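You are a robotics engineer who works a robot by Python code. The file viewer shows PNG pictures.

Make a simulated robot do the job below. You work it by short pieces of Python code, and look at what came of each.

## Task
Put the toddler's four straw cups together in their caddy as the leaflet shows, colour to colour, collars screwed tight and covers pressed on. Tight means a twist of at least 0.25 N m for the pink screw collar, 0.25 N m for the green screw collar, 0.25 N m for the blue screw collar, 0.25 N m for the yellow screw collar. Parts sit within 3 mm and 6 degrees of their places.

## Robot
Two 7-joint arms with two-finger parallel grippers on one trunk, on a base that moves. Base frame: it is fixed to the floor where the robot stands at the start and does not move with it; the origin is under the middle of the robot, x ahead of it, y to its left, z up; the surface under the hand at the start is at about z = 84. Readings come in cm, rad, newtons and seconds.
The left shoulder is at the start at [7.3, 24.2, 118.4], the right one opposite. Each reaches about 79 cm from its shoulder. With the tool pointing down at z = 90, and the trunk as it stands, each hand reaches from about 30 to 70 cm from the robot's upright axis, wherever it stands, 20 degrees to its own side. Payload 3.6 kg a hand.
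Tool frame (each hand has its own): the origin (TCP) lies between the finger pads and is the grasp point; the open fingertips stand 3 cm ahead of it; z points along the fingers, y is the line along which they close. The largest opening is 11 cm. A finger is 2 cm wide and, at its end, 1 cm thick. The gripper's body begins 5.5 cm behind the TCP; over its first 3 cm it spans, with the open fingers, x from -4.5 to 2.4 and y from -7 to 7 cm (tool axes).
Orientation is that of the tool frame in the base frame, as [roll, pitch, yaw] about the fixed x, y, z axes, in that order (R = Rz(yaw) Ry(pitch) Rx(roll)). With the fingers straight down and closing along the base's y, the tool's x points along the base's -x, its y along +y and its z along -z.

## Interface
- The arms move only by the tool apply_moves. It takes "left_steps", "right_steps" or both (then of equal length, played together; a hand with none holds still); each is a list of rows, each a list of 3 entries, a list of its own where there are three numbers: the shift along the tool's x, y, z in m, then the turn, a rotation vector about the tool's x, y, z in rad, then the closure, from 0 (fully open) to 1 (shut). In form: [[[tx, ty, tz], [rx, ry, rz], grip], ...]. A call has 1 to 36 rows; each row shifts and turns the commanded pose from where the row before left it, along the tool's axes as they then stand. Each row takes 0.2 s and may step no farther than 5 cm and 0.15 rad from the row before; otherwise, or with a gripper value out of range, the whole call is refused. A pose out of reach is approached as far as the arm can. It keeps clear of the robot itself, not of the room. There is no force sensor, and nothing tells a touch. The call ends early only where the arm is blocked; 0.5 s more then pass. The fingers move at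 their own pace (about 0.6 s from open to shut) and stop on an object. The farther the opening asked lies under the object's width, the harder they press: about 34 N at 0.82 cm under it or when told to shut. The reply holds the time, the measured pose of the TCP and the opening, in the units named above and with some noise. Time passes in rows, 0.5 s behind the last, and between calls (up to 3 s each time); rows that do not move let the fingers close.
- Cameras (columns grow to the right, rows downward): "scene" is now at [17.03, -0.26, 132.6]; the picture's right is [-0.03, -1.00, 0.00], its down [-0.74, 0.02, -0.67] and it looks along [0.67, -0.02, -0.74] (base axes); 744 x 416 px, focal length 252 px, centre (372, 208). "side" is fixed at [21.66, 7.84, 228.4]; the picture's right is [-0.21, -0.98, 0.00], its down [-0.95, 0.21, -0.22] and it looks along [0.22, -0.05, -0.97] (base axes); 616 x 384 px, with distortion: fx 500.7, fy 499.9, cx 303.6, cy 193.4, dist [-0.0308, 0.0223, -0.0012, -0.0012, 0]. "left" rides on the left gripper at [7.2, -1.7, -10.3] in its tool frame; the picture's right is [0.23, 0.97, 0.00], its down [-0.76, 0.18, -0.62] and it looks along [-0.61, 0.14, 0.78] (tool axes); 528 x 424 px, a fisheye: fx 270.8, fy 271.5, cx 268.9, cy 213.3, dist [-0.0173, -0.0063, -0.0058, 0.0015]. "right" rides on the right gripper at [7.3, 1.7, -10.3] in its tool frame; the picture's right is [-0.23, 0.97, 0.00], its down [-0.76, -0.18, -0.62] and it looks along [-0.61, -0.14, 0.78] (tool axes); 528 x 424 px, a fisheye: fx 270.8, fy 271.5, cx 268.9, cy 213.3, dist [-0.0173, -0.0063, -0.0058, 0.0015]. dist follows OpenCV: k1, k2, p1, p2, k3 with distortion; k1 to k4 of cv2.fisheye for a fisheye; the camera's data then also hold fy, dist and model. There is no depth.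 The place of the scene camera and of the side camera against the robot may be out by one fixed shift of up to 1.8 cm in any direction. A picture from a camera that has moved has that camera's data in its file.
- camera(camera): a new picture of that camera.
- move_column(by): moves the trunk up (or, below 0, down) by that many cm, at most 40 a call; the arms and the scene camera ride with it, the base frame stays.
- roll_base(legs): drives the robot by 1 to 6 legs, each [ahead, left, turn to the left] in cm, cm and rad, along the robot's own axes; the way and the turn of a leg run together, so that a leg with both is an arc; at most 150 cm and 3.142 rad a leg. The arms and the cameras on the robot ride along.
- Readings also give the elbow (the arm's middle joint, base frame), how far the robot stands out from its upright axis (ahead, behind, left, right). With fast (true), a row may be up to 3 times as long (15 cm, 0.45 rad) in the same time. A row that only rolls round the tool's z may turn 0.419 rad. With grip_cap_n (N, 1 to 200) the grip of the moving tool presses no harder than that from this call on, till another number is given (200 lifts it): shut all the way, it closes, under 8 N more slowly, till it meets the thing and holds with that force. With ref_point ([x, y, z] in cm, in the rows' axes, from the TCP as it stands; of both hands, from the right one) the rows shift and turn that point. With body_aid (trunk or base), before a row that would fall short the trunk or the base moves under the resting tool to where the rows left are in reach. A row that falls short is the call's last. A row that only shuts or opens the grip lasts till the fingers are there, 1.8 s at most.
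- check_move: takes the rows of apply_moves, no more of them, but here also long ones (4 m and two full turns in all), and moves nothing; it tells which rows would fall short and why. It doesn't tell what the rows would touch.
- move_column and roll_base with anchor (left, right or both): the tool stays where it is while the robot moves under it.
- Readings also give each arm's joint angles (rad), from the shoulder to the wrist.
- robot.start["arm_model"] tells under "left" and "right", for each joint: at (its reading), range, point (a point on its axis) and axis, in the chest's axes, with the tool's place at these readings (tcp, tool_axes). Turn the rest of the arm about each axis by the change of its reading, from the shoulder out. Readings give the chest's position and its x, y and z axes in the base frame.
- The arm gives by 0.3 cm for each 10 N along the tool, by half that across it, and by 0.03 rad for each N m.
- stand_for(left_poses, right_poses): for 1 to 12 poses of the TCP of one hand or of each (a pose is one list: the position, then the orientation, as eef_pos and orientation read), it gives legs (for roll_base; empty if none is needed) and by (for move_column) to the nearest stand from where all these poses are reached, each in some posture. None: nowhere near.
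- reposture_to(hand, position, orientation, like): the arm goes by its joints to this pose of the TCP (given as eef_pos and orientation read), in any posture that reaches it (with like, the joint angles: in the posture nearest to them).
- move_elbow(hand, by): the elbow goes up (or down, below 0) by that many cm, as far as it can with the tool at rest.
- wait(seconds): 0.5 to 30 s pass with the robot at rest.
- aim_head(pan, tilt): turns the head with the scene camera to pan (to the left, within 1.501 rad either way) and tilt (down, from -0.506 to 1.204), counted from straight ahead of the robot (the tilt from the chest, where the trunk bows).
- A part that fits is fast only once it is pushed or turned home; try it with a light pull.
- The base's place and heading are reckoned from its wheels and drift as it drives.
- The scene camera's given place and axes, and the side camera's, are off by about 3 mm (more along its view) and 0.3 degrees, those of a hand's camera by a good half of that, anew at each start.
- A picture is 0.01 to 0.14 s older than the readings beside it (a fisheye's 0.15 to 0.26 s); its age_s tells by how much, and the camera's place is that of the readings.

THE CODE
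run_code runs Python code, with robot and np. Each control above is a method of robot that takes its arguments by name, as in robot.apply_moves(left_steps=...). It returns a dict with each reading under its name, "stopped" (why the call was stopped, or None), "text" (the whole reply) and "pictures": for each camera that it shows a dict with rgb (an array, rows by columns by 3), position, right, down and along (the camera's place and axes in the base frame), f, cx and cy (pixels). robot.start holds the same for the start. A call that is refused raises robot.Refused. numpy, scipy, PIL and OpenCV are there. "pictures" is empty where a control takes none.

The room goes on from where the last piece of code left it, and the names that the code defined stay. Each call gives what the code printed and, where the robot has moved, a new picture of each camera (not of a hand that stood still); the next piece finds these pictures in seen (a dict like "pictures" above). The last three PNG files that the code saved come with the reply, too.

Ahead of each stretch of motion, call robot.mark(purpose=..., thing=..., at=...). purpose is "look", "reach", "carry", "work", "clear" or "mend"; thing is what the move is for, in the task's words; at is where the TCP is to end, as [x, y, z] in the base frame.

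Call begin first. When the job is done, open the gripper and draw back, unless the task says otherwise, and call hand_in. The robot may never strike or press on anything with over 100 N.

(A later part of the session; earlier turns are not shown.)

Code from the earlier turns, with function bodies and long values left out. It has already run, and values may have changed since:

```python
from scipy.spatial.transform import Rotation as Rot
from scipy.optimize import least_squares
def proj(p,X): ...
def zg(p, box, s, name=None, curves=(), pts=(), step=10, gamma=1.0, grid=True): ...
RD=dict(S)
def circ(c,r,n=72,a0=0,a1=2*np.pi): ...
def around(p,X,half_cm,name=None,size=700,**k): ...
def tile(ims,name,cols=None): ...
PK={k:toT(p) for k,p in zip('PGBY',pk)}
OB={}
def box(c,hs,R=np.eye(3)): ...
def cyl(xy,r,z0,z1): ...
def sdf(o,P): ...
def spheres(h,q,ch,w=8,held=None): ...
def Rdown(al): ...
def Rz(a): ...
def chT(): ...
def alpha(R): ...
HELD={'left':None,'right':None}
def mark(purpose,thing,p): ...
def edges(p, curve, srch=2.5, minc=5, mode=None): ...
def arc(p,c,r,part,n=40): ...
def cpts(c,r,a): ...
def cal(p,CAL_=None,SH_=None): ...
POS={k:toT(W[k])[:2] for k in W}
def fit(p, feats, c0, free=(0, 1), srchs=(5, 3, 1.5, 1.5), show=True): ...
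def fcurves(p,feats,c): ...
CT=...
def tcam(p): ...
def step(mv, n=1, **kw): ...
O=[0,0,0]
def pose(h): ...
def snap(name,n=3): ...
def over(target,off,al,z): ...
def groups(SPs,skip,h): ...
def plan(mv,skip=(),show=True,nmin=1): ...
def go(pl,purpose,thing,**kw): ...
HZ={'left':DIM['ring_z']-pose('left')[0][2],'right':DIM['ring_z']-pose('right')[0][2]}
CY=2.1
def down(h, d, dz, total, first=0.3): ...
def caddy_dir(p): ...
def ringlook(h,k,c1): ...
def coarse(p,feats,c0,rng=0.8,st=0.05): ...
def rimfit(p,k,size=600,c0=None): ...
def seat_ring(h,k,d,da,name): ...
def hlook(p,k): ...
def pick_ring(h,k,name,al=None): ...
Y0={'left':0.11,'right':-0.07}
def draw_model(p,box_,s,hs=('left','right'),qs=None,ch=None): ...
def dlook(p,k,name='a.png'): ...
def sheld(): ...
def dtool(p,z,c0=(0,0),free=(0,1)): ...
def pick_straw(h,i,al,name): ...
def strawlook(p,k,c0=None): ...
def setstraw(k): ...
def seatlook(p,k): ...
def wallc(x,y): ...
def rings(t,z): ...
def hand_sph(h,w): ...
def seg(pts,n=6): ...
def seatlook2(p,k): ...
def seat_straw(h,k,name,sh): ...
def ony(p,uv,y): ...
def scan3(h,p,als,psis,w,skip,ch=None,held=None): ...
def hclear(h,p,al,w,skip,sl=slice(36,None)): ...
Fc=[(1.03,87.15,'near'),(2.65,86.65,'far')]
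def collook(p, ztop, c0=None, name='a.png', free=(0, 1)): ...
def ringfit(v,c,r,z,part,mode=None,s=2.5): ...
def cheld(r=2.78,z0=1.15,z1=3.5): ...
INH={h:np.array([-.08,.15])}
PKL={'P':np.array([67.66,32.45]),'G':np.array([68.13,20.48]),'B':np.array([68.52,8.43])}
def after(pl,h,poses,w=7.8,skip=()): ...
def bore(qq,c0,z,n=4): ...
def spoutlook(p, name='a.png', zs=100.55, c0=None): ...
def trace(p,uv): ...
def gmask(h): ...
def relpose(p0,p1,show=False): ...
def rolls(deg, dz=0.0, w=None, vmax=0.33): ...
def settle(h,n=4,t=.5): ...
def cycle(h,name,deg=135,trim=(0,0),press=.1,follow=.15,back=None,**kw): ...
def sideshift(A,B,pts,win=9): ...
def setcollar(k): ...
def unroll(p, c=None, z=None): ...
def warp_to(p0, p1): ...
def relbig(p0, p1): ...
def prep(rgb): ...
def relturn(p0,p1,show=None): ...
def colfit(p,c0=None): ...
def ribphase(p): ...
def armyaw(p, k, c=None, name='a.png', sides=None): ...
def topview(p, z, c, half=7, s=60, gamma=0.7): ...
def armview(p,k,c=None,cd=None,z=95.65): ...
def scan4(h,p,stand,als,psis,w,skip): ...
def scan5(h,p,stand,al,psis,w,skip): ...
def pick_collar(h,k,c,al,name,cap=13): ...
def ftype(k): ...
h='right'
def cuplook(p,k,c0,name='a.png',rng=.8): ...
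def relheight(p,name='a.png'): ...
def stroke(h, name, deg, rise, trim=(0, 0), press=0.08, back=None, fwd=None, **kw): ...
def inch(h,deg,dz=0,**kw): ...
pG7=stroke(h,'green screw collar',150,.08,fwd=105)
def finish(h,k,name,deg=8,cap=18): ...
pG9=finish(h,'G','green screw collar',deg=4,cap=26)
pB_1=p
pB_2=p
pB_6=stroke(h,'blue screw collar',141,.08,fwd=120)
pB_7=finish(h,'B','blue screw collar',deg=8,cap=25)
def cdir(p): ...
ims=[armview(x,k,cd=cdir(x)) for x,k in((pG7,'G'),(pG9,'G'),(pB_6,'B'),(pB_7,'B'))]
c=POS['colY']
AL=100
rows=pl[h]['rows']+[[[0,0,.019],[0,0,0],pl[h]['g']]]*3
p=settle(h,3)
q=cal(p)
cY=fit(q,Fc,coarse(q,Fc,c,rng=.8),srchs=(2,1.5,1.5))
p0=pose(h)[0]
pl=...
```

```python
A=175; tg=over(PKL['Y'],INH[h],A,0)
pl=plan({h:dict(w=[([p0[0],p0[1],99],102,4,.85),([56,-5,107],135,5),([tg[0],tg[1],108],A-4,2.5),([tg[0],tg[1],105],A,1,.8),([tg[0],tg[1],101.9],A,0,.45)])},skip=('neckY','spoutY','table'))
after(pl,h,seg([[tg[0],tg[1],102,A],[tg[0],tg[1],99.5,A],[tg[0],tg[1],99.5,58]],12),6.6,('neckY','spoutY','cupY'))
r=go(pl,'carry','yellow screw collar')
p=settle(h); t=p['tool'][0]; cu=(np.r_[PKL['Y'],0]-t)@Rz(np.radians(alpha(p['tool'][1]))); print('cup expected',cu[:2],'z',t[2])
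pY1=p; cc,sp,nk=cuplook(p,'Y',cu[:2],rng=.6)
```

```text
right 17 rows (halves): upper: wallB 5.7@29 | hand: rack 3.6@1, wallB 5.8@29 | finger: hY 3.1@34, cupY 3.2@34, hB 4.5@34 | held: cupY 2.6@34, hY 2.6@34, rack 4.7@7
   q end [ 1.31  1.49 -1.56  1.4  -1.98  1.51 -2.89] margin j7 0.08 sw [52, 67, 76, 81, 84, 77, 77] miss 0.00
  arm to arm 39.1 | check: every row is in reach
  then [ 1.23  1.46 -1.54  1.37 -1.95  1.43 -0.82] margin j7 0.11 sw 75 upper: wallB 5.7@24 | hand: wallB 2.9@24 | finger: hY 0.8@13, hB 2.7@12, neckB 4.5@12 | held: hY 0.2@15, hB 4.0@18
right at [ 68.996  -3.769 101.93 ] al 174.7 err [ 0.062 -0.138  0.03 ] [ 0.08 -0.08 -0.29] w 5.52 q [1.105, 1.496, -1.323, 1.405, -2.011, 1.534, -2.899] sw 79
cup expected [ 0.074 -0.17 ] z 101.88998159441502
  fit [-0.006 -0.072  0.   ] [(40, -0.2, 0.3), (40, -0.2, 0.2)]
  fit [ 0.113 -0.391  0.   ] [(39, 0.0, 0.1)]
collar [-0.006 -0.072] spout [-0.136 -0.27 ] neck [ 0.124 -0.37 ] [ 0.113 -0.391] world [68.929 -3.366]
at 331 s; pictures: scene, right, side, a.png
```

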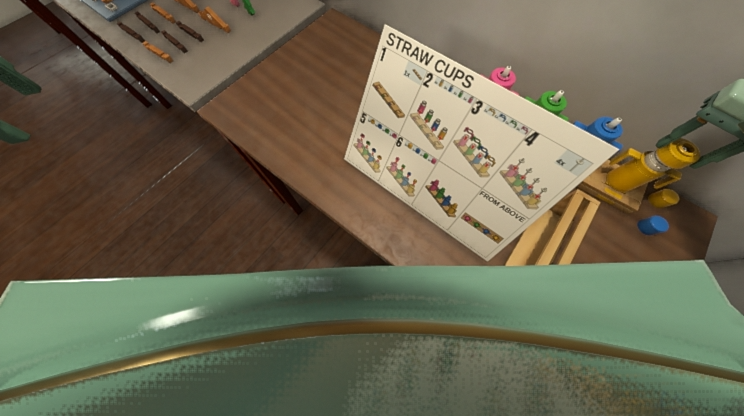

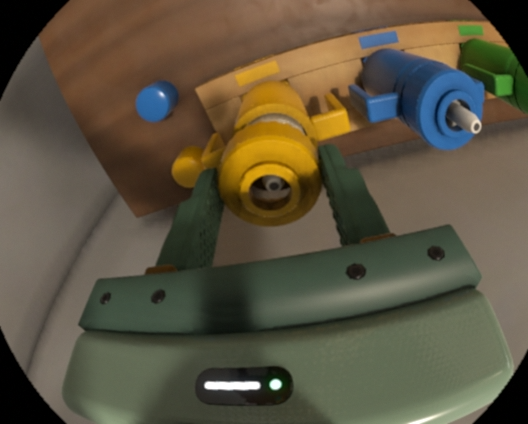

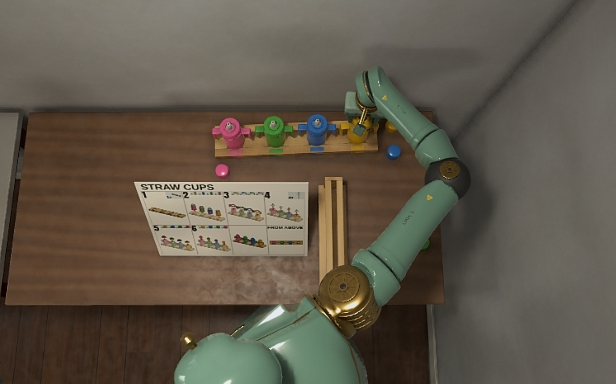

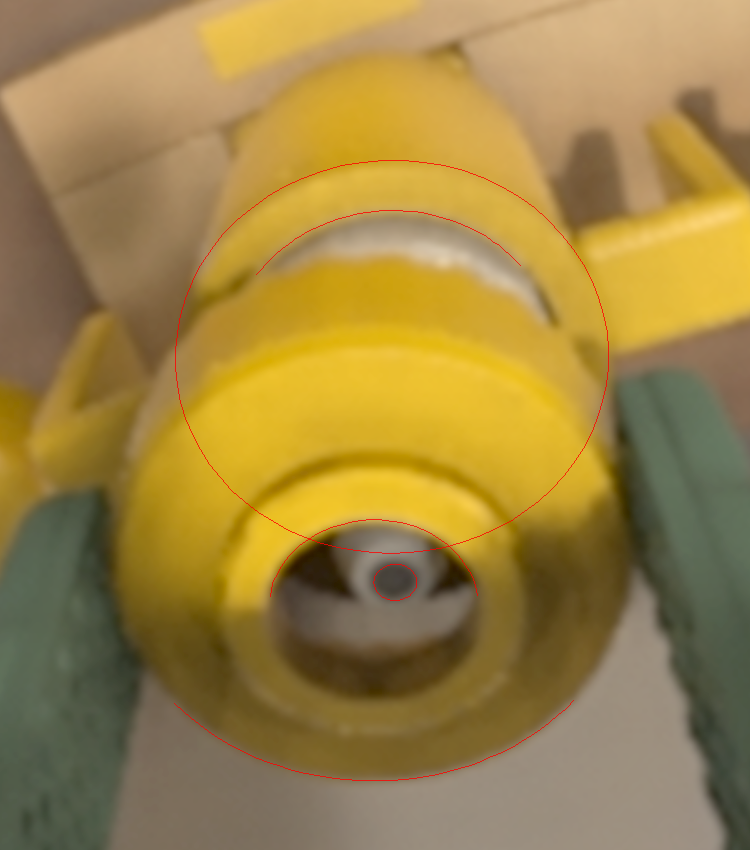

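```python
mark('carry','yellow screw collar',[68.95,-3.5,100]); r=down(h,[-.01,-.23],.6,2.08,first=.15); p=settle(h); pY2=p; relheight(p); relturn(pY1,pY2); S0=snap('side',5)
```

```text
right at [68.932 -3.594 99.998] al 174.6 moved [-0.086  0.152 -1.892] tilt [-0.01 -0.08] w 5.52 q [1.07, 1.471, -1.335, 1.382, -1.99, 1.477, -2.875]
  z 100.01 collar [-0.   -0.06] spout [-0.12  0.02] spout over the shoulder 1.91
  turned 0.07 +-0.05 shift [ 0.03  0.18 -1.81] n 34 res 0.09
at 333 s; pictures: scene, right, side, a.png
```

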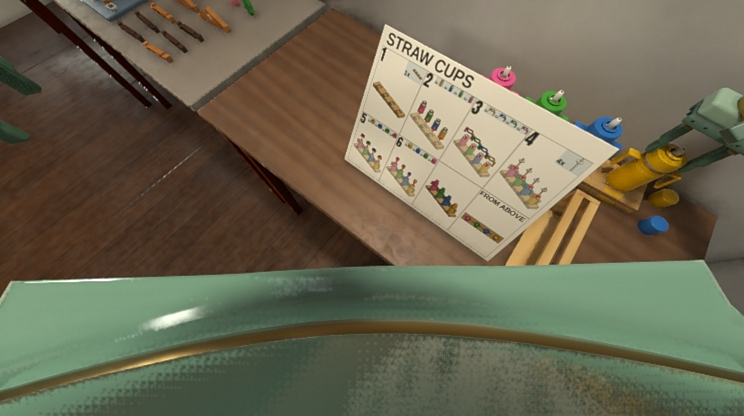

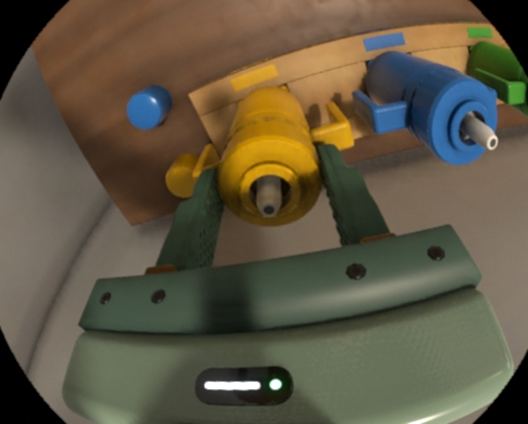

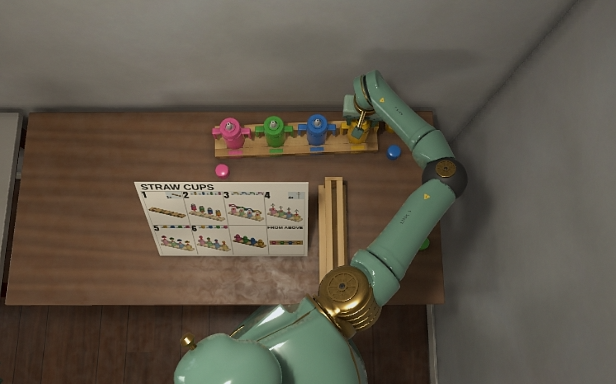

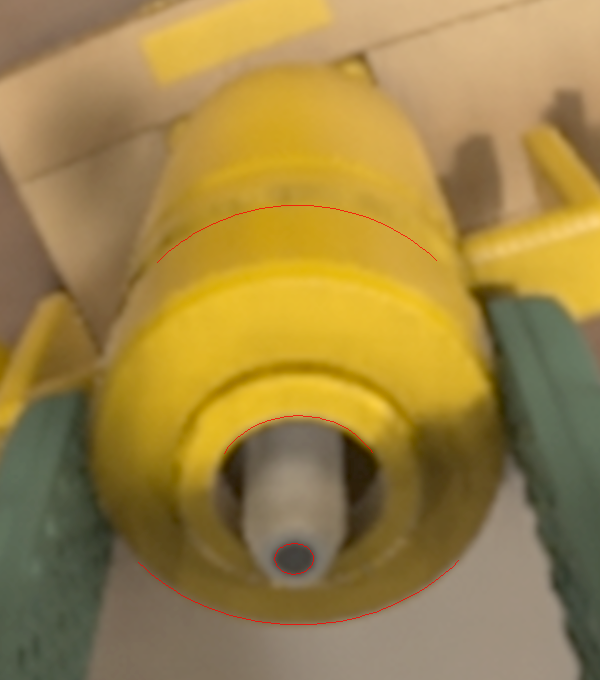

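```python
mark('work','yellow screw collar',pose(h)[0])
r=step({h:rolls(117,.12)}); p=settle(h); pY3=p; h1=relheight(p)
print(groups([spheres(h,RD[h+'_joint angles'],chT(),5.5,HELD[h])],('neckY','spoutY','cupY'),h))
prev=pY3
for rise in(.18,.08,.08):
    assert 'every row' in robot.check_move(right_steps=[[O,[0,0,-np.radians(117)/6],1]]*6)['text']
    p=stroke(h,'yellow screw collar',117,rise); relturn(prev,p); prev=p
pY4=p
```

```text
right at [68.999 -3.493 99.914] al 58.1 moved [ 0.05   0.09  -0.097] tilt [ 0.44 -0.57] w 5.52 q [0.967, 1.473, -1.227, 1.389, -1.997, 1.466, -0.836]
  z 99.93 collar [-0.   -0.07] spout [-0.16 -0.07] spout over the shoulder 2.02
upper: wallB 5.7@1 | hand: wallB 2.9@1 | finger: hY 1.8@1, hB 4.4@1 | held: hY 0.7@1, hB 4.0@1
right at [69.046 -3.502 99.829] al 57.5 moved [ 0.03  -0.019 -0.102] tilt [ 0.12 -0.34] w 5.52 q [0.881, 1.463, -1.127, 1.381, -2.021, 1.489, -0.836]
  z 99.84 collar [-0.02 -0.06] spout [-0.24 -0.1 ] spout over the shoulder 2.17
  caddy [0.   0.   0.02 0.  ]
  turned -0.48 +-0.02 shift [ 0.08  0.01 -0.16] n 61 res 0.09
right at [69.03  -3.572 99.656] al 57.7 moved [-0.006 -0.072 -0.179] tilt [ 0.24 -0.42] w 5.53 q [0.89, 1.461, -1.147, 1.375, -2.011, 1.473, -0.836]
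  z 99.65 collar [-0.05 -0.05] spout [-0.21 -0.09] spout over the shoulder 2.28
  caddy [0.02 0.01 0.01 0.01]
  turned 0.18 +-0.01 shift [-0.03 -0.03 -0.14] n 61 res 0.06
right at [69.062 -3.596 99.537] al 57.7 moved [ 0.026 -0.042 -0.116] tilt [ 0.35 -0.45] w 5.53 q [0.899, 1.459, -1.168, 1.375, -2.002, 1.457, -0.829]
  z 99.49 collar [ 0.01 -0.03] spout [-0.09 -0.03] spout over the shoulder 2.38
  caddy [0.02 0.01 0.03 0.01]
  turned 0.11 +-0.01 shift [-0.03 -0.   -0.14] n 69 res 0.06
at 352 s; pictures: scene, right, side, a.png
```

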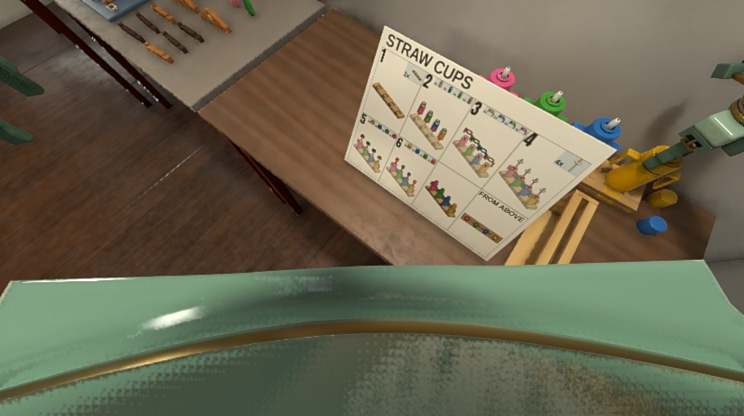

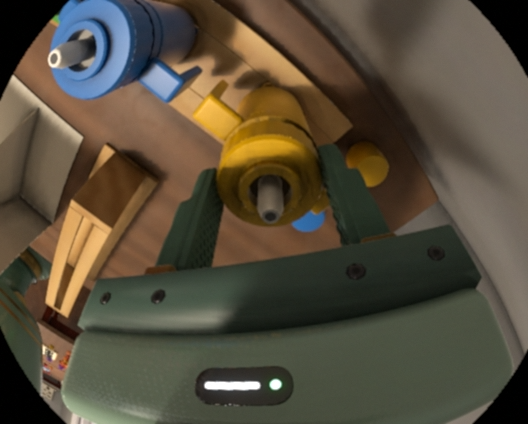

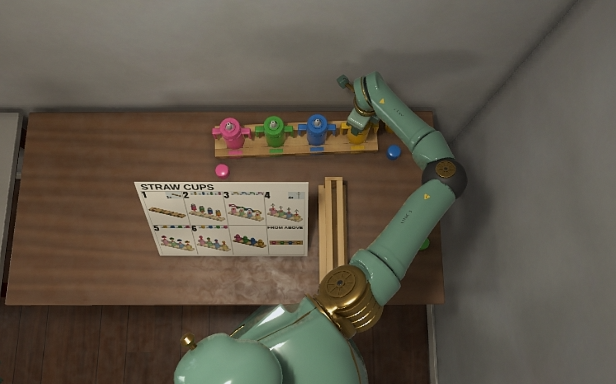

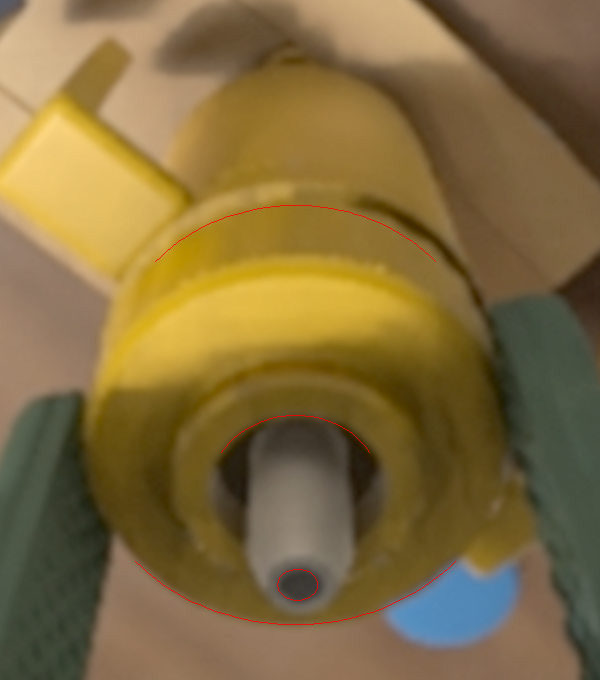

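```python
pY5=stroke(h,'yellow screw collar',112,.08,fwd=76); T=[pY5]; ribphase(pY5)
ph,cm,lag=inch(h,10,.05,grip_cap_n=25); LG=lag; relheight(T[-1])
```

```text
right at [68.999 -3.461 99.374] al 93.8 moved [-0.037  0.106 -0.116] tilt [ 0.3  -0.27] w 5.41 q [0.857, 1.454, -1.119, 1.37, -2.012, 1.47, -1.464]
  z 99.38 collar [-0.01 -0.09] spout [-0.01 -0.07] spout over the shoulder 2.38
  caddy [0.01 0.01 0.02 0.  ]
  collar [-0.01 -0.09] ribs: wall 5.5 (60) edge 6.5 (89) w 5.41
right at [68.976 -3.469 99.416] al 84.7 moved [-0.011 -0.01   0.037] tilt [ 0.06 -0.29] w 5.37 q [0.85, 1.454, -1.11, 1.374, -2.019, 1.471, -1.304]
  turned -9.17 +-0.05 shift [-0.01  0.04  0.06] n 45 res 0.13
  collar [ 0.01 -0.07] ribs: wall 7.2 (101) edge -6.3 (119) w 5.37
  lag +0.83 caddy [0.01 0.01 0.02 0.01]
  z 99.42 collar [ 0.01 -0.07] spout [-0.05 -0.03] spout over the shoulder 2.42
at 359 s; pictures: scene, right, side, a.png
```

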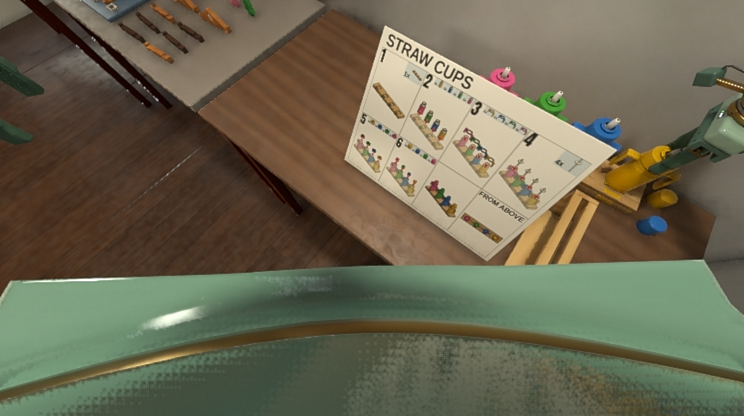

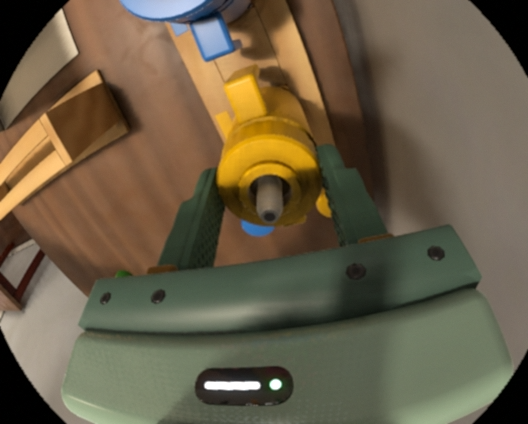

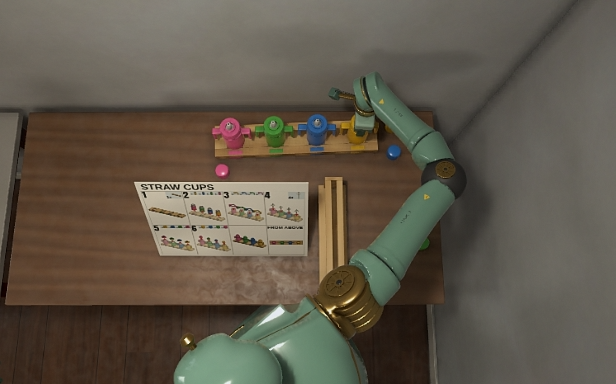

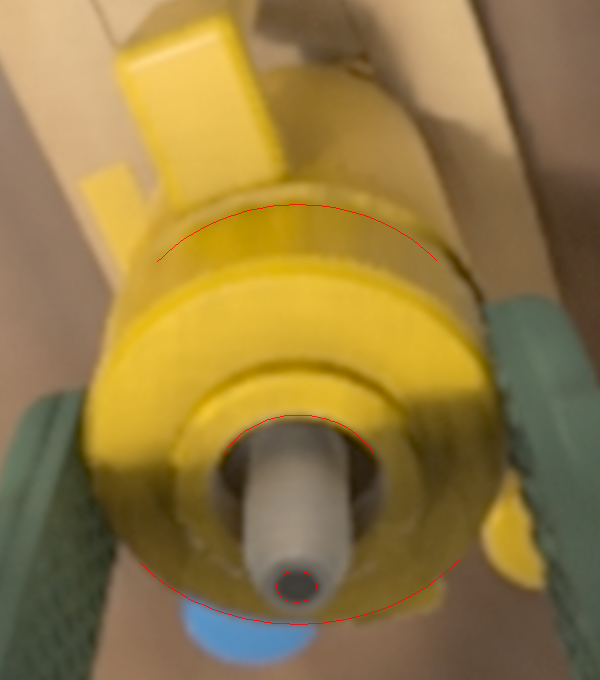

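```python
pY6=finish(h,'Y','yellow screw collar',deg=5,cap=25)
armview(pY6,'Y',cd=cdir(pY6)).save('b.png')
```

```text
right at [68.939 -3.472 99.394] al 80.4 moved [-0.033 -0.005 -0.023] tilt [ 0.2  -0.28] w 5.4 q [0.846, 1.454, -1.107, 1.374, -2.018, 1.471, -1.23]
  turned -4.33 +-0.03 shift [ 0.03 -0.04  0.  ] n 53 res 0.13
  collar [ 0.   -0.04] ribs: wall -6.2 (94) edge -5.0 (91) w 5.35
  lag +0.67 caddy [0.   0.01 0.02 0.  ]
right at [68.876 -3.549 99.231] al 78.9 moved [-0.123 -0.066 -0.098] tilt [ 0.09 -0.19] w 6.88 q [0.843, 1.454, -1.107, 1.374, -2.016, 1.468, -1.201]
  turned -0.96 +-0.02 shift [-0.08 -0.04 -0.13] n 51 res 0.08
spring-back Nm 0.56
  z 99.23 collar [ 0.06 -0.19] spout [ 0.14 -0.21] spout over the shoulder 2.42
at 361 s; pictures: scene, right, side, a.png, b.png
```

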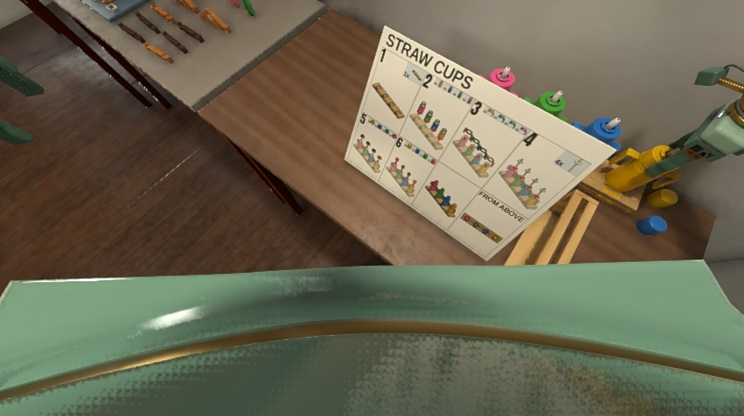

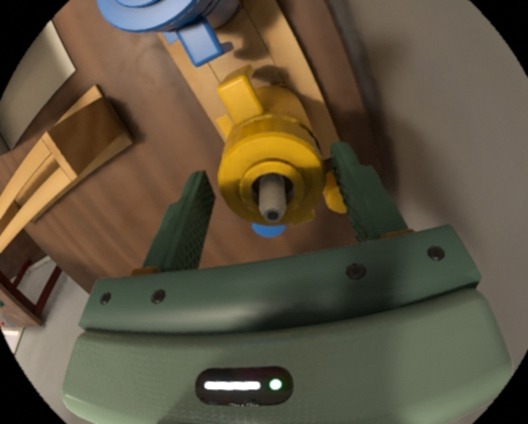

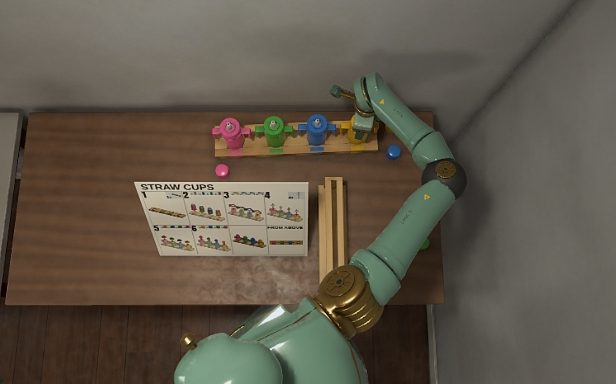

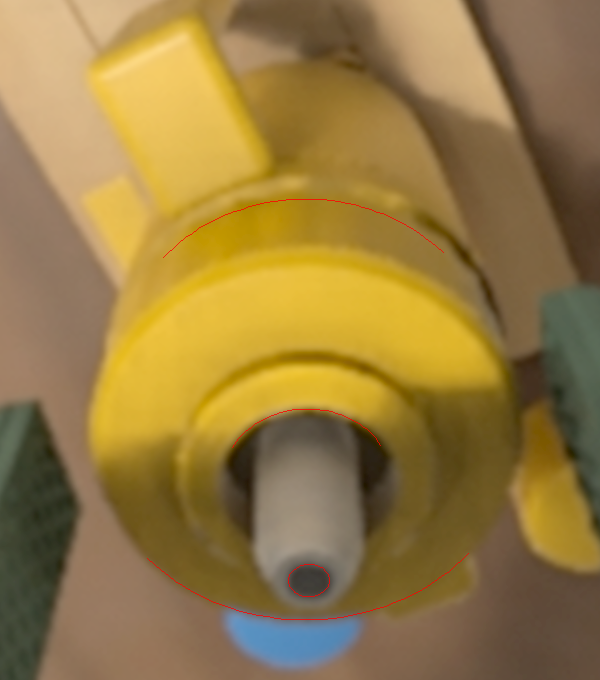

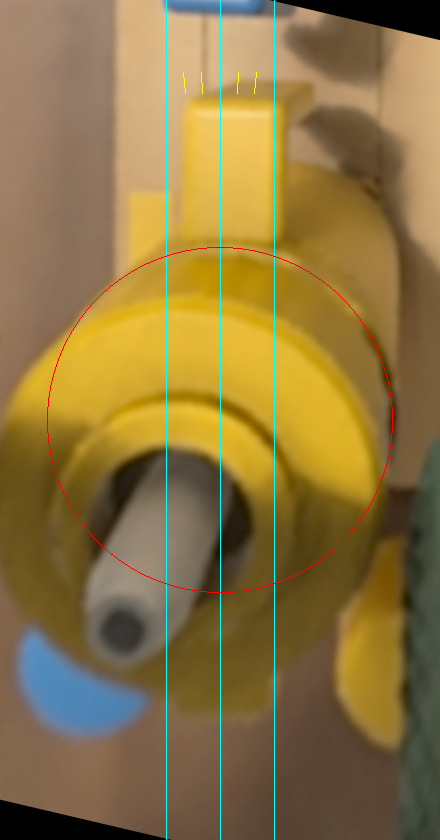

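```python
def sethandle2(k): OB['h'+k]=box(np.r_[PK[k][:2],93.35],[.9,5.5,2.4],Rz(np.radians(CY-2)))
for k in 'PGBY':
    sethandle2(k); setcollar(k); OB['cup'+k]=cyl(PK[k],2.9,86,95.75)
for k in('covY','covB','covG','covP'):
    print(k,POS[k]); s=''
    for al in range(-180,180,15):
        X=np.r_[POS[k],88.6]; a=hclear('right',X,al,5.4,('table',k)); f=hclear('right',X,al,5.4,('table',k),slice(0,36)); s+=' %d:%.1f %s/%.1f'%(al,a[0],a[1],f[0])
    print(s)
# the back wall and the table's far edge, from the last pictures
q=cal(pY6); zg(q,(250,0,528,300),3,'a.png',curves=[np.linspace([79.5,-30,84.3],[79.5,30,84.3],40),np.linspace([78,-30,84.3],[78,30,84.3],40)],gamma=.6,grid=False)
```

```text
covY [ 72.394 -14.077]
 -180:-0.1 hY/1.0 -165:-1.5 hY/1.0 -150:-1.0 hY/1.2 -135:-1.2 hY/1.4 -120:-0.2 hY/2.0 -105:-0.1 wallB/2.2 -90:0.0 wallB/2.2 -75:-0.1 wallB/2.2 -60:0.2 wallB/2.2 -45:0.9 hY/1.7 -30:-0.7 wallB/1.3 -15:-1.9 wallB/1.0 0:-2.7 wallB/1.0 15:-2.9 wallB/1.0 30:-2.6 wallB/1.2 45:-1.7 wallB/1.4 60:-0.3 wallB/2.0 75:-0.1 wallB/2.2 90:0.0 wallB/2.2 105:-0.1 neckY/2.2 120:-0.6 neckY/2.2 135:-0.3 neckY/1.7 150:1.1 neckY/1.3 165:1.2 hY/1.0
covB [ 63.81  -14.091]
 -180:1.7 hY/0.8 -165:1.5 hY/1.2 -150:1.7 hY/2.0 -135:2.1 hY/2.9 -120:2.0 hY/3.1 -105:1.6 hY/2.8 -90:1.5 hY/2.8 -75:1.0 hY/2.7 -60:-0.2 hY/1.9 -45:-0.4 hY/1.3 -30:-0.6 hY/0.9 -15:0.3 hY/0.8 0:1.7 hY/0.8 15:2.8 hY/1.2 30:3.5 hY/2.0 45:2.1 neckY/2.9 60:0.3 neckY/3.1 75:-0.4 neckY/2.8 90:-0.0 neckY/2.8 105:1.0 hY/2.7 120:-0.2 hY/1.9 135:-0.4 hY/1.3 150:-0.6 hY/0.9 165:0.3 hY/0.8
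covG [ 37.066 -20.756]
 -180:15.4 rack/17.8 -165:15.3 rack/17.8 -150:15.6 rack/17.8 -135:16.3 rack/17.8 -120:15.0 wallR/17.8 -105:13.7 wallR/17.8 -90:12.9 wallR/17.8 -75:12.7 wallR/17.8 -60:13.1 wallR/17.8 -45:13.9 wallR/17.8 -30:15.3 wallR/17.8 -15:15.3 rack/17.8 0:15.4 rack/17.8 15:15.3 rack/17.8 30:15.6 rack/17.8 45:16.3 rack/17.8 60:15.6 rack/17.8 75:14.4 rack/17.8 90:13.7 rack/17.8 105:13.5 rack/17.8 120:13.8 rack/17.8 135:14.6 rack/17.8 150:15.6 rack/17.8 165:15.3 rack/17.8
covP [58.3 35.8]
 -180:2.1 cupP/3.2 -165:1.9 neckP/2.6 -150:1.3 cupP/1.9 -135:0.3 cupP/1.3 -120:-0.1 cupP/0.8 -105:-0.1 cupP/0.6 -90:0.0 cupP/0.6 -75:0.9 cupP/0.6 -60:1.6 hP/0.7 -45:1.8 neckP/1.1 -30:-0.0 neckP/1.6 -15:-0.6 neckP/2.4 0:-0.6 neckP/3.2 15:-0.3 neckP/2.6 30:1.3 cupP/1.9 45:0.3 cupP/1.3 60:-0.1 cupP/0.8 75:-0.1 cupP/0.6 90:0.0 cupP/0.6 105:0.9 cupP/0.6 120:1.6 hP/0.7 135:2.0 neckP/1.1 150:2.4 cupP/1.6 165:2.5 cupP/2.4
at 361 s; pictures: a.png
```

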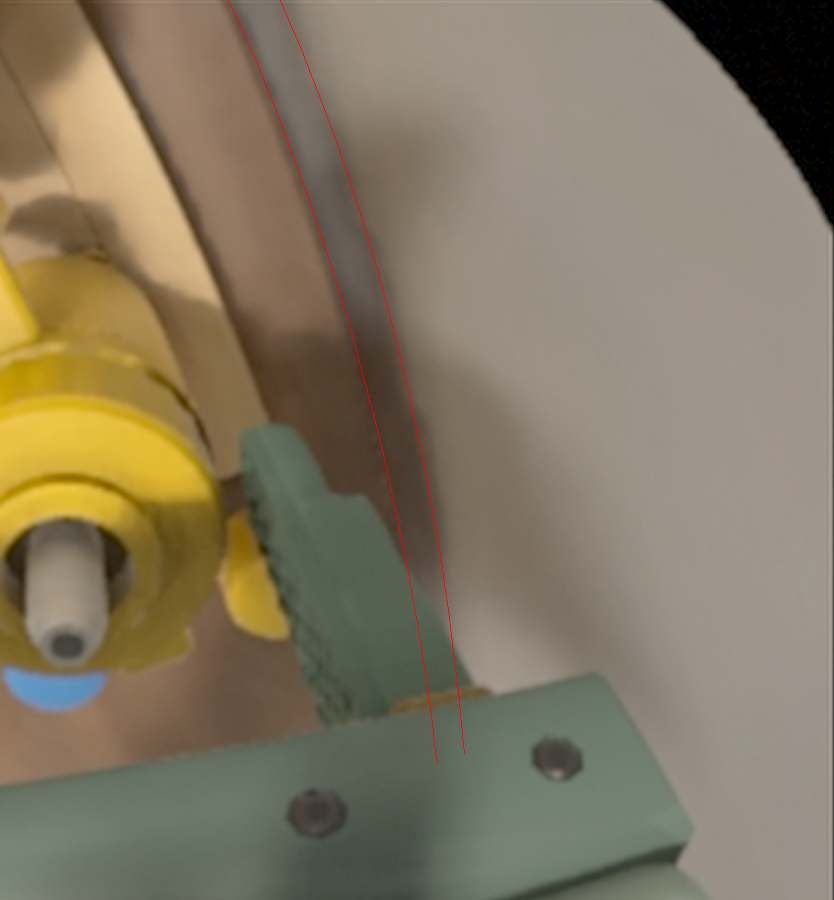

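```python
def Rlean(al,t): return Rdown(al)@Rot.from_rotvec([0,np.radians(t),0]).as_matrix()
print((Rlean(0,20)@[0,0,-1]).round(2),'<- direction to the wrist for al 0, lean +20')
def hclear2(h,p,R,w,skip,sl=slice(36,None)):
    Hs=hand_sph(h,w)[sl]; X=Hs[:,:3]@R.T+p; rr=Hs[:,3]
    if sl.start: X=np.r_[X,[p-19*R[:,2]]]; rr=np.r_[rr,4.9]
    return min(((sdf(o,X)-rr).min(),k) for k,o in OB.items() if k not in skip)
for k in('covY','covB'):
    res=[]
    for al in range(-180,180,5):
        for t in(-25,-20,-15,-10,0,10,15,20,25):
            R=Rlean(al,t); X=np.r_[POS[k],85.7]-2.9*R[:,2]; X[2]+=abs(np.sin(np.radians(t)))*.6
            a=hclear2('right',X,R,5.2,('table',k)); f=hclear2('right',X,R,5.2,('table',k),slice(0,36)); res.append((round(min(a[0],f[0]+1),1),al,t,a[1],round(f[0],1)))
    for t in(-25,-20,-15,-10,0,10,15,20): print(k,t,sorted([r for r in res if r[2]==t],reverse=True)[:4])
```

```text
[-0.34  0.    0.94] <- direction to the wrist for al 0, lean +20
covY -25 [(np.float64(2.9), -125, -25, 'wallB', np.float64(2.1)), (np.float64(2.9), -130, -25, 'hY', np.float64(1.9)), (np.float64(2.4), -120, -25, 'wallB', np.float64(2.3)), (np.float64(2.3), -135, -25, 'hY', np.float64(1.8))]
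covY -20 [(np.float64(2.4), -125, -20, 'wallB', np.float64(2.1)), (np.float64(2.0), -120, -20, 'wallB', np.float64(2.3)), (np.float64(2.0), -130, -20, 'hY', np.float64(1.9)), (np.float64(1.6), -115, -20, 'wallB', np.float64(2.4))]
covY -15 [(np.float64(1.7), -125, -15, 'hY', np.float64(2.0)), (np.float64(1.5), -120, -15, 'wallB', np.float64(2.2)), (np.float64(1.2), -115, -15, 'wallB', np.float64(2.5)), (np.float64(1.2), -130, -15, 'hY', np.float64(1.9))]
covY -10 [(np.float64(1.1), -120, -10, 'wallB', np.float64(2.2)), (np.float64(0.9), -125, -10, 'hY', np.float64(2.0)), (np.float64(0.8), -115, -10, 'wallB', np.float64(2.4)), (np.float64(0.6), -110, -10, 'wallB', np.float64(2.7))]
covY 0 [(np.float64(1.8), 155, 0, 'neckY', np.float64(1.3)), (np.float64(1.5), 160, 0, 'hY', np.float64(1.2)), (np.float64(1.2), 165, 0, 'hY', np.float64(1.1)), (np.float64(1.1), 150, 0, 'neckY', np.float64(1.4))]
covY 10 [(np.float64(1.0), 60, 10, 'wallB', np.float64(2.2)), (np.float64(0.8), 65, 10, 'wallB', np.float64(2.4)), (np.float64(0.6), 70, 10, 'wallB', np.float64(2.7)), (np.float64(0.6), 55, 10, 'wallB', np.float64(2.0))]
covY 15 [(np.float64(1.5), 60, 15, 'wallB', np.float64(2.2)), (np.float64(1.4), 55, 15, 'wallB', np.float64(2.0)), (np.float64(1.2), 65, 15, 'wallB', np.float64(2.5)), (np.float64(1.2), 50, 15, 'hY', np.float64(1.9))]
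covY 20 [(np.float64(2.2), 55, 20, 'wallB', np.float64(2.1)), (np.float64(2.0), 60, 20, 'wallB', np.float64(2.3)), (np.float64(2.0), 50, 20, 'hY', np.float64(1.9)), (np.float64(1.6), 65, 20, 'wallB', np.float64(2.4))]
covB -25 [(np.float64(4.6), -125, -25, 'hY', np.float64(3.6)), (np.float64(4.5), -120, -25, 'hY', np.float64(3.5)), (np.float64(4.4), -115, -25, 'hY', np.float64(3.4)), (np.float64(4.3), -130, -25, 'hY', np.float64(3.3))]
covB -20 [(np.float64(4.5), -120, -20, 'hY', np.float64(3.5)), (np.float64(4.5), -125, -20, 'hY', np.float64(3.5)), (np.float64(4.3), -115, -20, 'hY', np.float64(3.3)), (np.float64(4.3), -130, -20, 'hY', np.float64(3.3))]
covB -15 [(np.float64(4.5), -125, -15, 'hY', np.float64(3.5)), (np.float64(4.4), -120, -15, 'hY', np.float64(3.4)), (np.float64(4.3), -115, -15, 'hY', np.float64(3.3)), (np.float64(4.2), -110, -15, 'hY', np.float64(3.2))]
covB -10 [(np.float64(4.1), -130, -10, 'hY', np.float64(3.2)), (np.float64(4.0), -120, -10, 'hY', np.float64(3.4)), (np.float64(4.0), -125, -10, 'hY', np.float64(3.5)), (np.float64(3.9), -115, -10, 'hY', np.float64(3.3))]
covB 0 [(np.float64(3.1), 35, 0, 'hY', np.float64(2.3)), (np.float64(3.0), 30, 0, 'hY', np.float64(2.0)), (np.float64(2.8), 25, 0, 'hY', np.float64(1.8)), (np.float64(2.7), 40, 0, 'neckY', np.float64(2.6))]
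covB 10 [(np.float64(3.9), 45, 10, 'neckY', np.float64(2.9)), (np.float64(3.6), 50, 10, 'neckY', np.float64(3.2)), (np.float64(3.6), 40, 10, 'hY', np.float64(2.6)), (np.float64(3.4), 35, 10, 'hY', np.float64(2.4))]
covB 15 [(np.float64(4.5), 55, 15, 'neckY', np.float64(3.5)), (np.float64(4.3), 60, 15, 'neckY', np.float64(3.4)), (np.float64(4.2), 50, 15, 'neckY', np.float64(3.2)), (np.float64(4.0), 65, 15, 'neckY', np.float64(3.3))]
covB 20 [(np.float64(4.5), 60, 20, 'hY', np.float64(3.5)), (np.float64(4.5), 55, 20, 'hY', np.float64(3.5)), (np.float64(4.3), 65, 20, 'neckY', np.float64(3.3)), (np.float64(4.3), 50, 20, 'hY', np.float64(3.3))]
at 361 s; pictures: none, as the robot has not moved
```

```python
p0,R0=pose(h); c=POS['covB']; AL=35
pl=plan({h:dict(w=[([p0[0],p0[1],106.5],78,2.5,.9),([c[0],c[1],105],AL+3,3),([c[0],c[1],94],AL,0,.7)],g=5.6,at=.35)})
after(pl,h,seg([list(c)+[94,AL],list(c)+[88.4,AL]]),5.6,('covB',))
r=go(pl,'reach','blue cover')
p=settle(h,4); pVB0=p; q=cal(p); Fv=[(1.88,87.49,'far')]; vB=fit(q,Fv,coarse(q,Fv,c,rng=.8),srchs=(2,1.5,1.5)); vY=fit(q,Fv,coarse(q,Fv,POS['covY'],rng=1.),srchs=(2,1.5,1.5))
tile([around(q,x+[0,0,86],4,size=600,curves=[circ(x+[0,0,87.49],1.88),circ(x+[0,0,84.3],1.88)],grid=False,gamma=.7) for x in(vB,vY)],'a.png',2)
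```

```text
right 13 rows (halves): upper: wallB 5.8@5 | hand: wallB 3.4@1, spoutY 4.5@1, neckY 5.3@26 | finger: neckY 0.6@2, cupY 1.3@1, hY 2.7@1
   q end [ 0.83  1.64 -1.48  1.39 -1.64  1.04 -0.51] margin j2 0.77 sw [78, 82, 76, 69, 61, 56, 54, 54] miss 0.00
  arm to arm 39.1 | check: every row is in reach
  then [ 0.77  1.51 -1.54  1.25 -1.54  0.9  -0.52] margin j2 0.95 sw 49 upper: hY 4.4@6, neckY 4.9@6 | hand: hY 2.9@6, neckY 3.4@6, cupY 4.6@6 | finger: table 1.2@6, caddy 2.3@5, covY 4.2@6
right at [ 63.838 -13.949  94.047] al 35.1 err [0.027 0.142 0.047] [0.11 0.33 0.14] w 5.55 q [0.766, 1.63, -1.415, 1.384, -1.634, 1.045, -0.518] sw 55
  fit [ 64.305 -14.275   0.   ] [(40, 0.0, 0.1)]
  fit [ 72.646 -14.269   0.   ] [(35, -0.0, 0.1)]
at 364 s; pictures: scene, right, side, a.png
```

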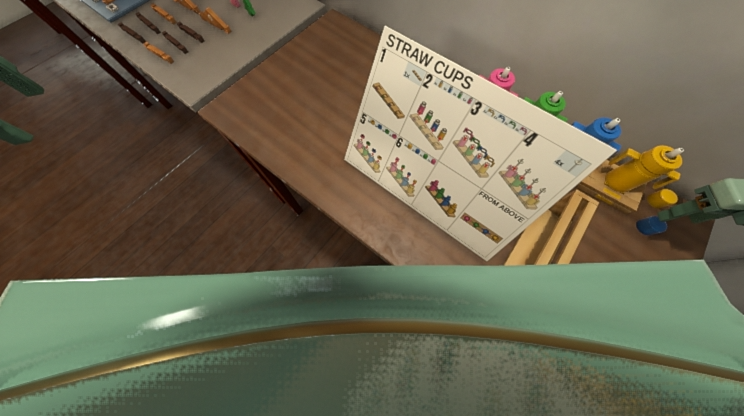

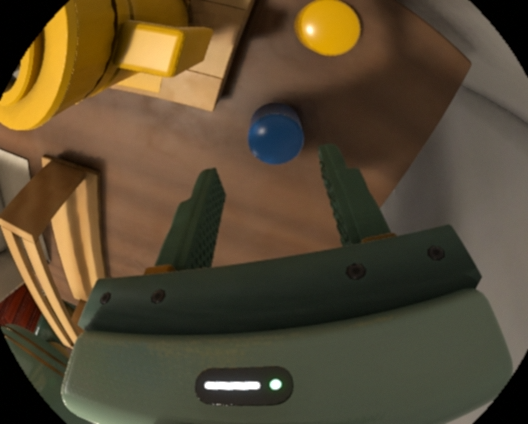

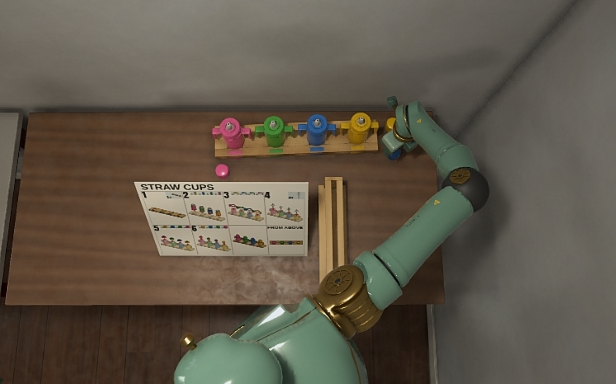

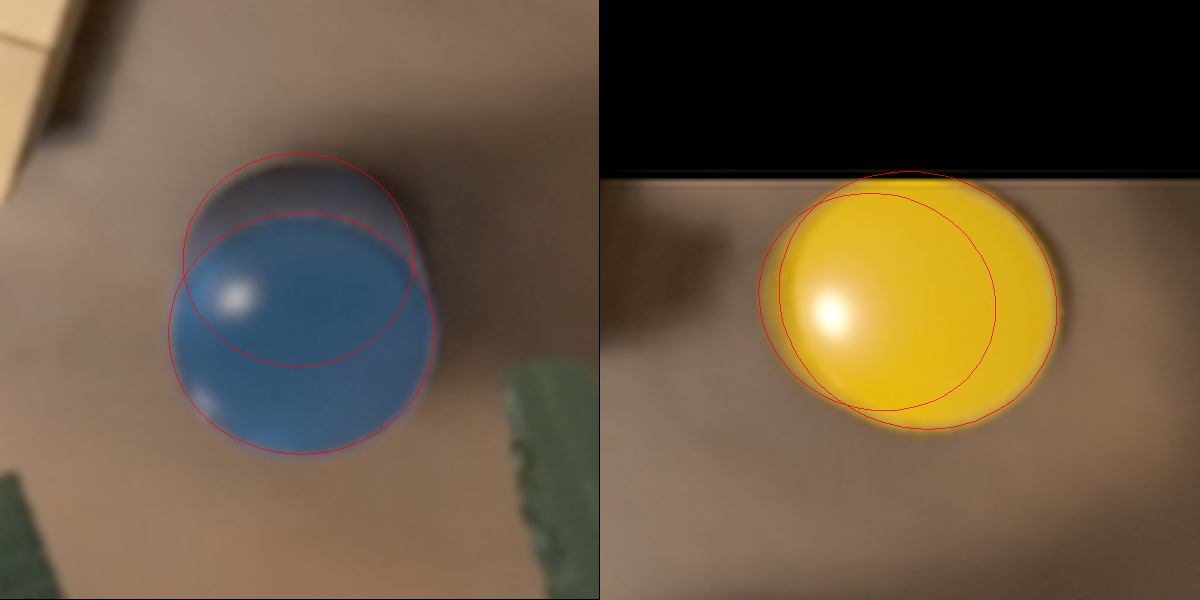

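```python
def multifit(views,c0,r0=1.88,zt=87.2,zb=84.3,key='B',freez=True):
    x=np.array([c0[0],c0[1],r0,zt,zb])
    for s in(5,3,2,1.5):
        E=[]
        for v in views:
            for j,part in((3,(110,250)),(4,(-55,55))):
                c=np.array([x[0],x[1],x[j]]); a=arc(v,c,x[2],part); e,n,g,i=edges(v,cpts(c,x[2],a),s,mode=None)
                if len(e)>5: E.append((v,j,a[i],e,n))
        f=lambda y,parts=False: (lambda o: o if parts else np.concatenate(o+[[(y[4]-zb)*(1 if freez else 100)]]))([((proj(v,cpts(np.array([y[0],y[1],y[j]]),y[2],a))-e)*n).sum(1) for v,j,a,e,n in E])
        x=least_squares(f,x,loss='cauchy',f_scale=.6).x
    print(x.round(3),[(len(o),round(float(np.median(o)),1)) for o in f(x,True)]); return x
V=[cal(x) for x in(pVB0,pY1,pY2,pB_1,pB_2)]
xB=multifit(V,(64.15,-14.3)); xB2=multifit(V,(64.15,-14.3),freez=False)
tile([around(v,np.r_[xB[:2],86],4,size=360,curves=[circ(np.r_[xB[:2],xB[3]],xB[2]),circ(np.r_[xB[:2],xB[4]],xB[2])],grid=False,gamma=.7) for v in V],'a.png',5)
```

```text
[ 64.137 -14.323   1.877  87.175  84.12 ] [(40, 0.1), (37, -0.1), (40, -0.2), (40, 0.1), (40, -0.2), (40, 0.1), (40, 0.3), (40, -0.3), (40, 0.0), (40, 0.0)]
[ 64.137 -14.323   1.878  87.174  84.124] [(40, 0.1), (37, -0.1), (40, -0.2), (40, 0.1), (40, -0.2), (40, 0.1), (40, 0.3), (40, -0.3), (40, 0.0), (40, 0.1)]
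at 364 s; pictures: a.png
```

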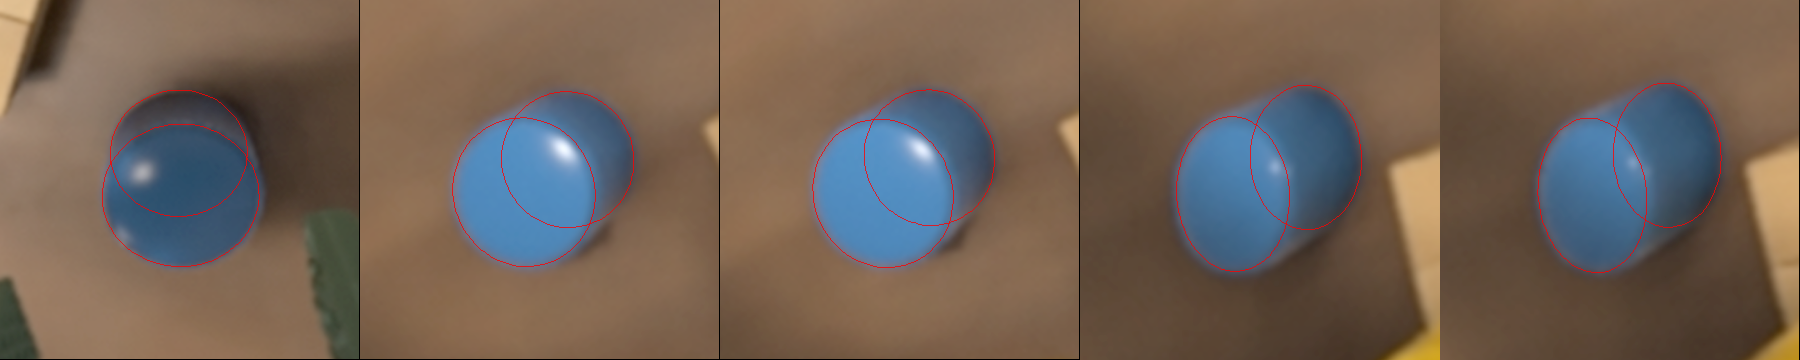

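```python
CVR,CVT,CVB=1.88,87.17,84.13
def vheld(R=None,off=(0,0,-1.03)):
    L=np.array([[1.4*np.cos(a)+off[0],1.4*np.sin(a)+off[1],off[2]-z,.5] for a in np.arange(10)*2*np.pi/10 for z in(.5,1.5,2.55)])
    L[:,:3]=L[:,:3]@(Rdown(0) if R is None else R); return L
LEAN={'right':0}
def lcam(p):
    # the hand camera in level axes (x as the tool's azimuth), origin at the TCP, for a tool leaning by LEAN
    c,M=CT[p['name']]; F=Rlean(0,LEAN[p['name']]); q=dict(p); q['position']=F@c; q['right'],q['down'],q['along']=M@F.T
    return cal(q)
def covlook(p,zt,c0,name='a.png',rng=.4):
    qq=lcam(p); F=[(CVR,zt,(125,235)),(CVR,zt-(CVT-CVB),(-40,40))]; c=fit(qq,F,coarse(qq,F,c0,rng=rng),srchs=(2,1.5,1.5))
    if name: around(qq,c+[0,0,zt-1],4,name,size=700,curves=[circ(c+[0,0,zt],CVR),circ(c+[0,0,zt-(CVT-CVB)],CVR)],grid=False,gamma=.7)
    return c[:2]
print(np.abs(lcam(pVB0)['along']-tcam(pVB0)['along']).max())
def pick_cover(h,k,c,al,name):
    POS[k]=np.array(c[:2]); t=over(c,(0,Y0[h]),al,0); del OB[k]
    pl=plan({h:dict(w=[([t[0],t[1],91],al,1,.55),([t[0],t[1],88.2],al,0,.45)])},skip=('table',)); assert len(pl[h]['rows'])<9
    go(pl,'reach',name); step({h:[(O,O,0)]},grip_cap_n=200); p=settle(h); HZ[h]=CVT-.5*(88.2+p['tool'][0][2]); HELD[h]=vheld()
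    INH[h]=covlook(p,HZ[h],(0,Y0[h])); print('in hand',INH[h],HZ[h]); return p
pVB1=pick_cover(h,'covB',xB,35,'blue cover')
```

```text
0.0
  right 5 rows (halves): upper: hY 4.2@10, neckY 4.8@10 | hand: hY 2.9@10, neckY 3.6@10, cupY 4.6@9 | finger: caddy 2.2@7, covY 3.9@10, hY 5.1@7
   q end [ 0.71  1.49 -1.47  1.22 -1.53  0.91 -0.54] margin j2 0.95 sw [53, 52, 50, 50, 49, 49] miss 0.00
  arm to arm 39.1 | check: every row is in reach
right at [ 64.237 -14.203  88.031] al 35.0 err [ 0.14   0.063 -0.169] [ 0.06 -0.31  0.02] w 5.55 q [0.695, 1.491, -1.463, 1.22, -1.534, 0.904, -0.545] sw 50
right at [ 64.103 -14.347  88.069] al 34.6 moved [-0.133 -0.144  0.038] tilt [ 0.13 -0.3 ] w 3.7 q [0.693, 1.492, -1.463, 1.222, -1.532, 0.901, -0.534]
  fit [-0.01  -0.038  0.   ] [(40, 0.1, 0.2), (33, 0.1, 0.1)]
in hand [-0.01  -0.038] -0.9644413487307446
at 367 s; pictures: scene, right, side, a.png
```

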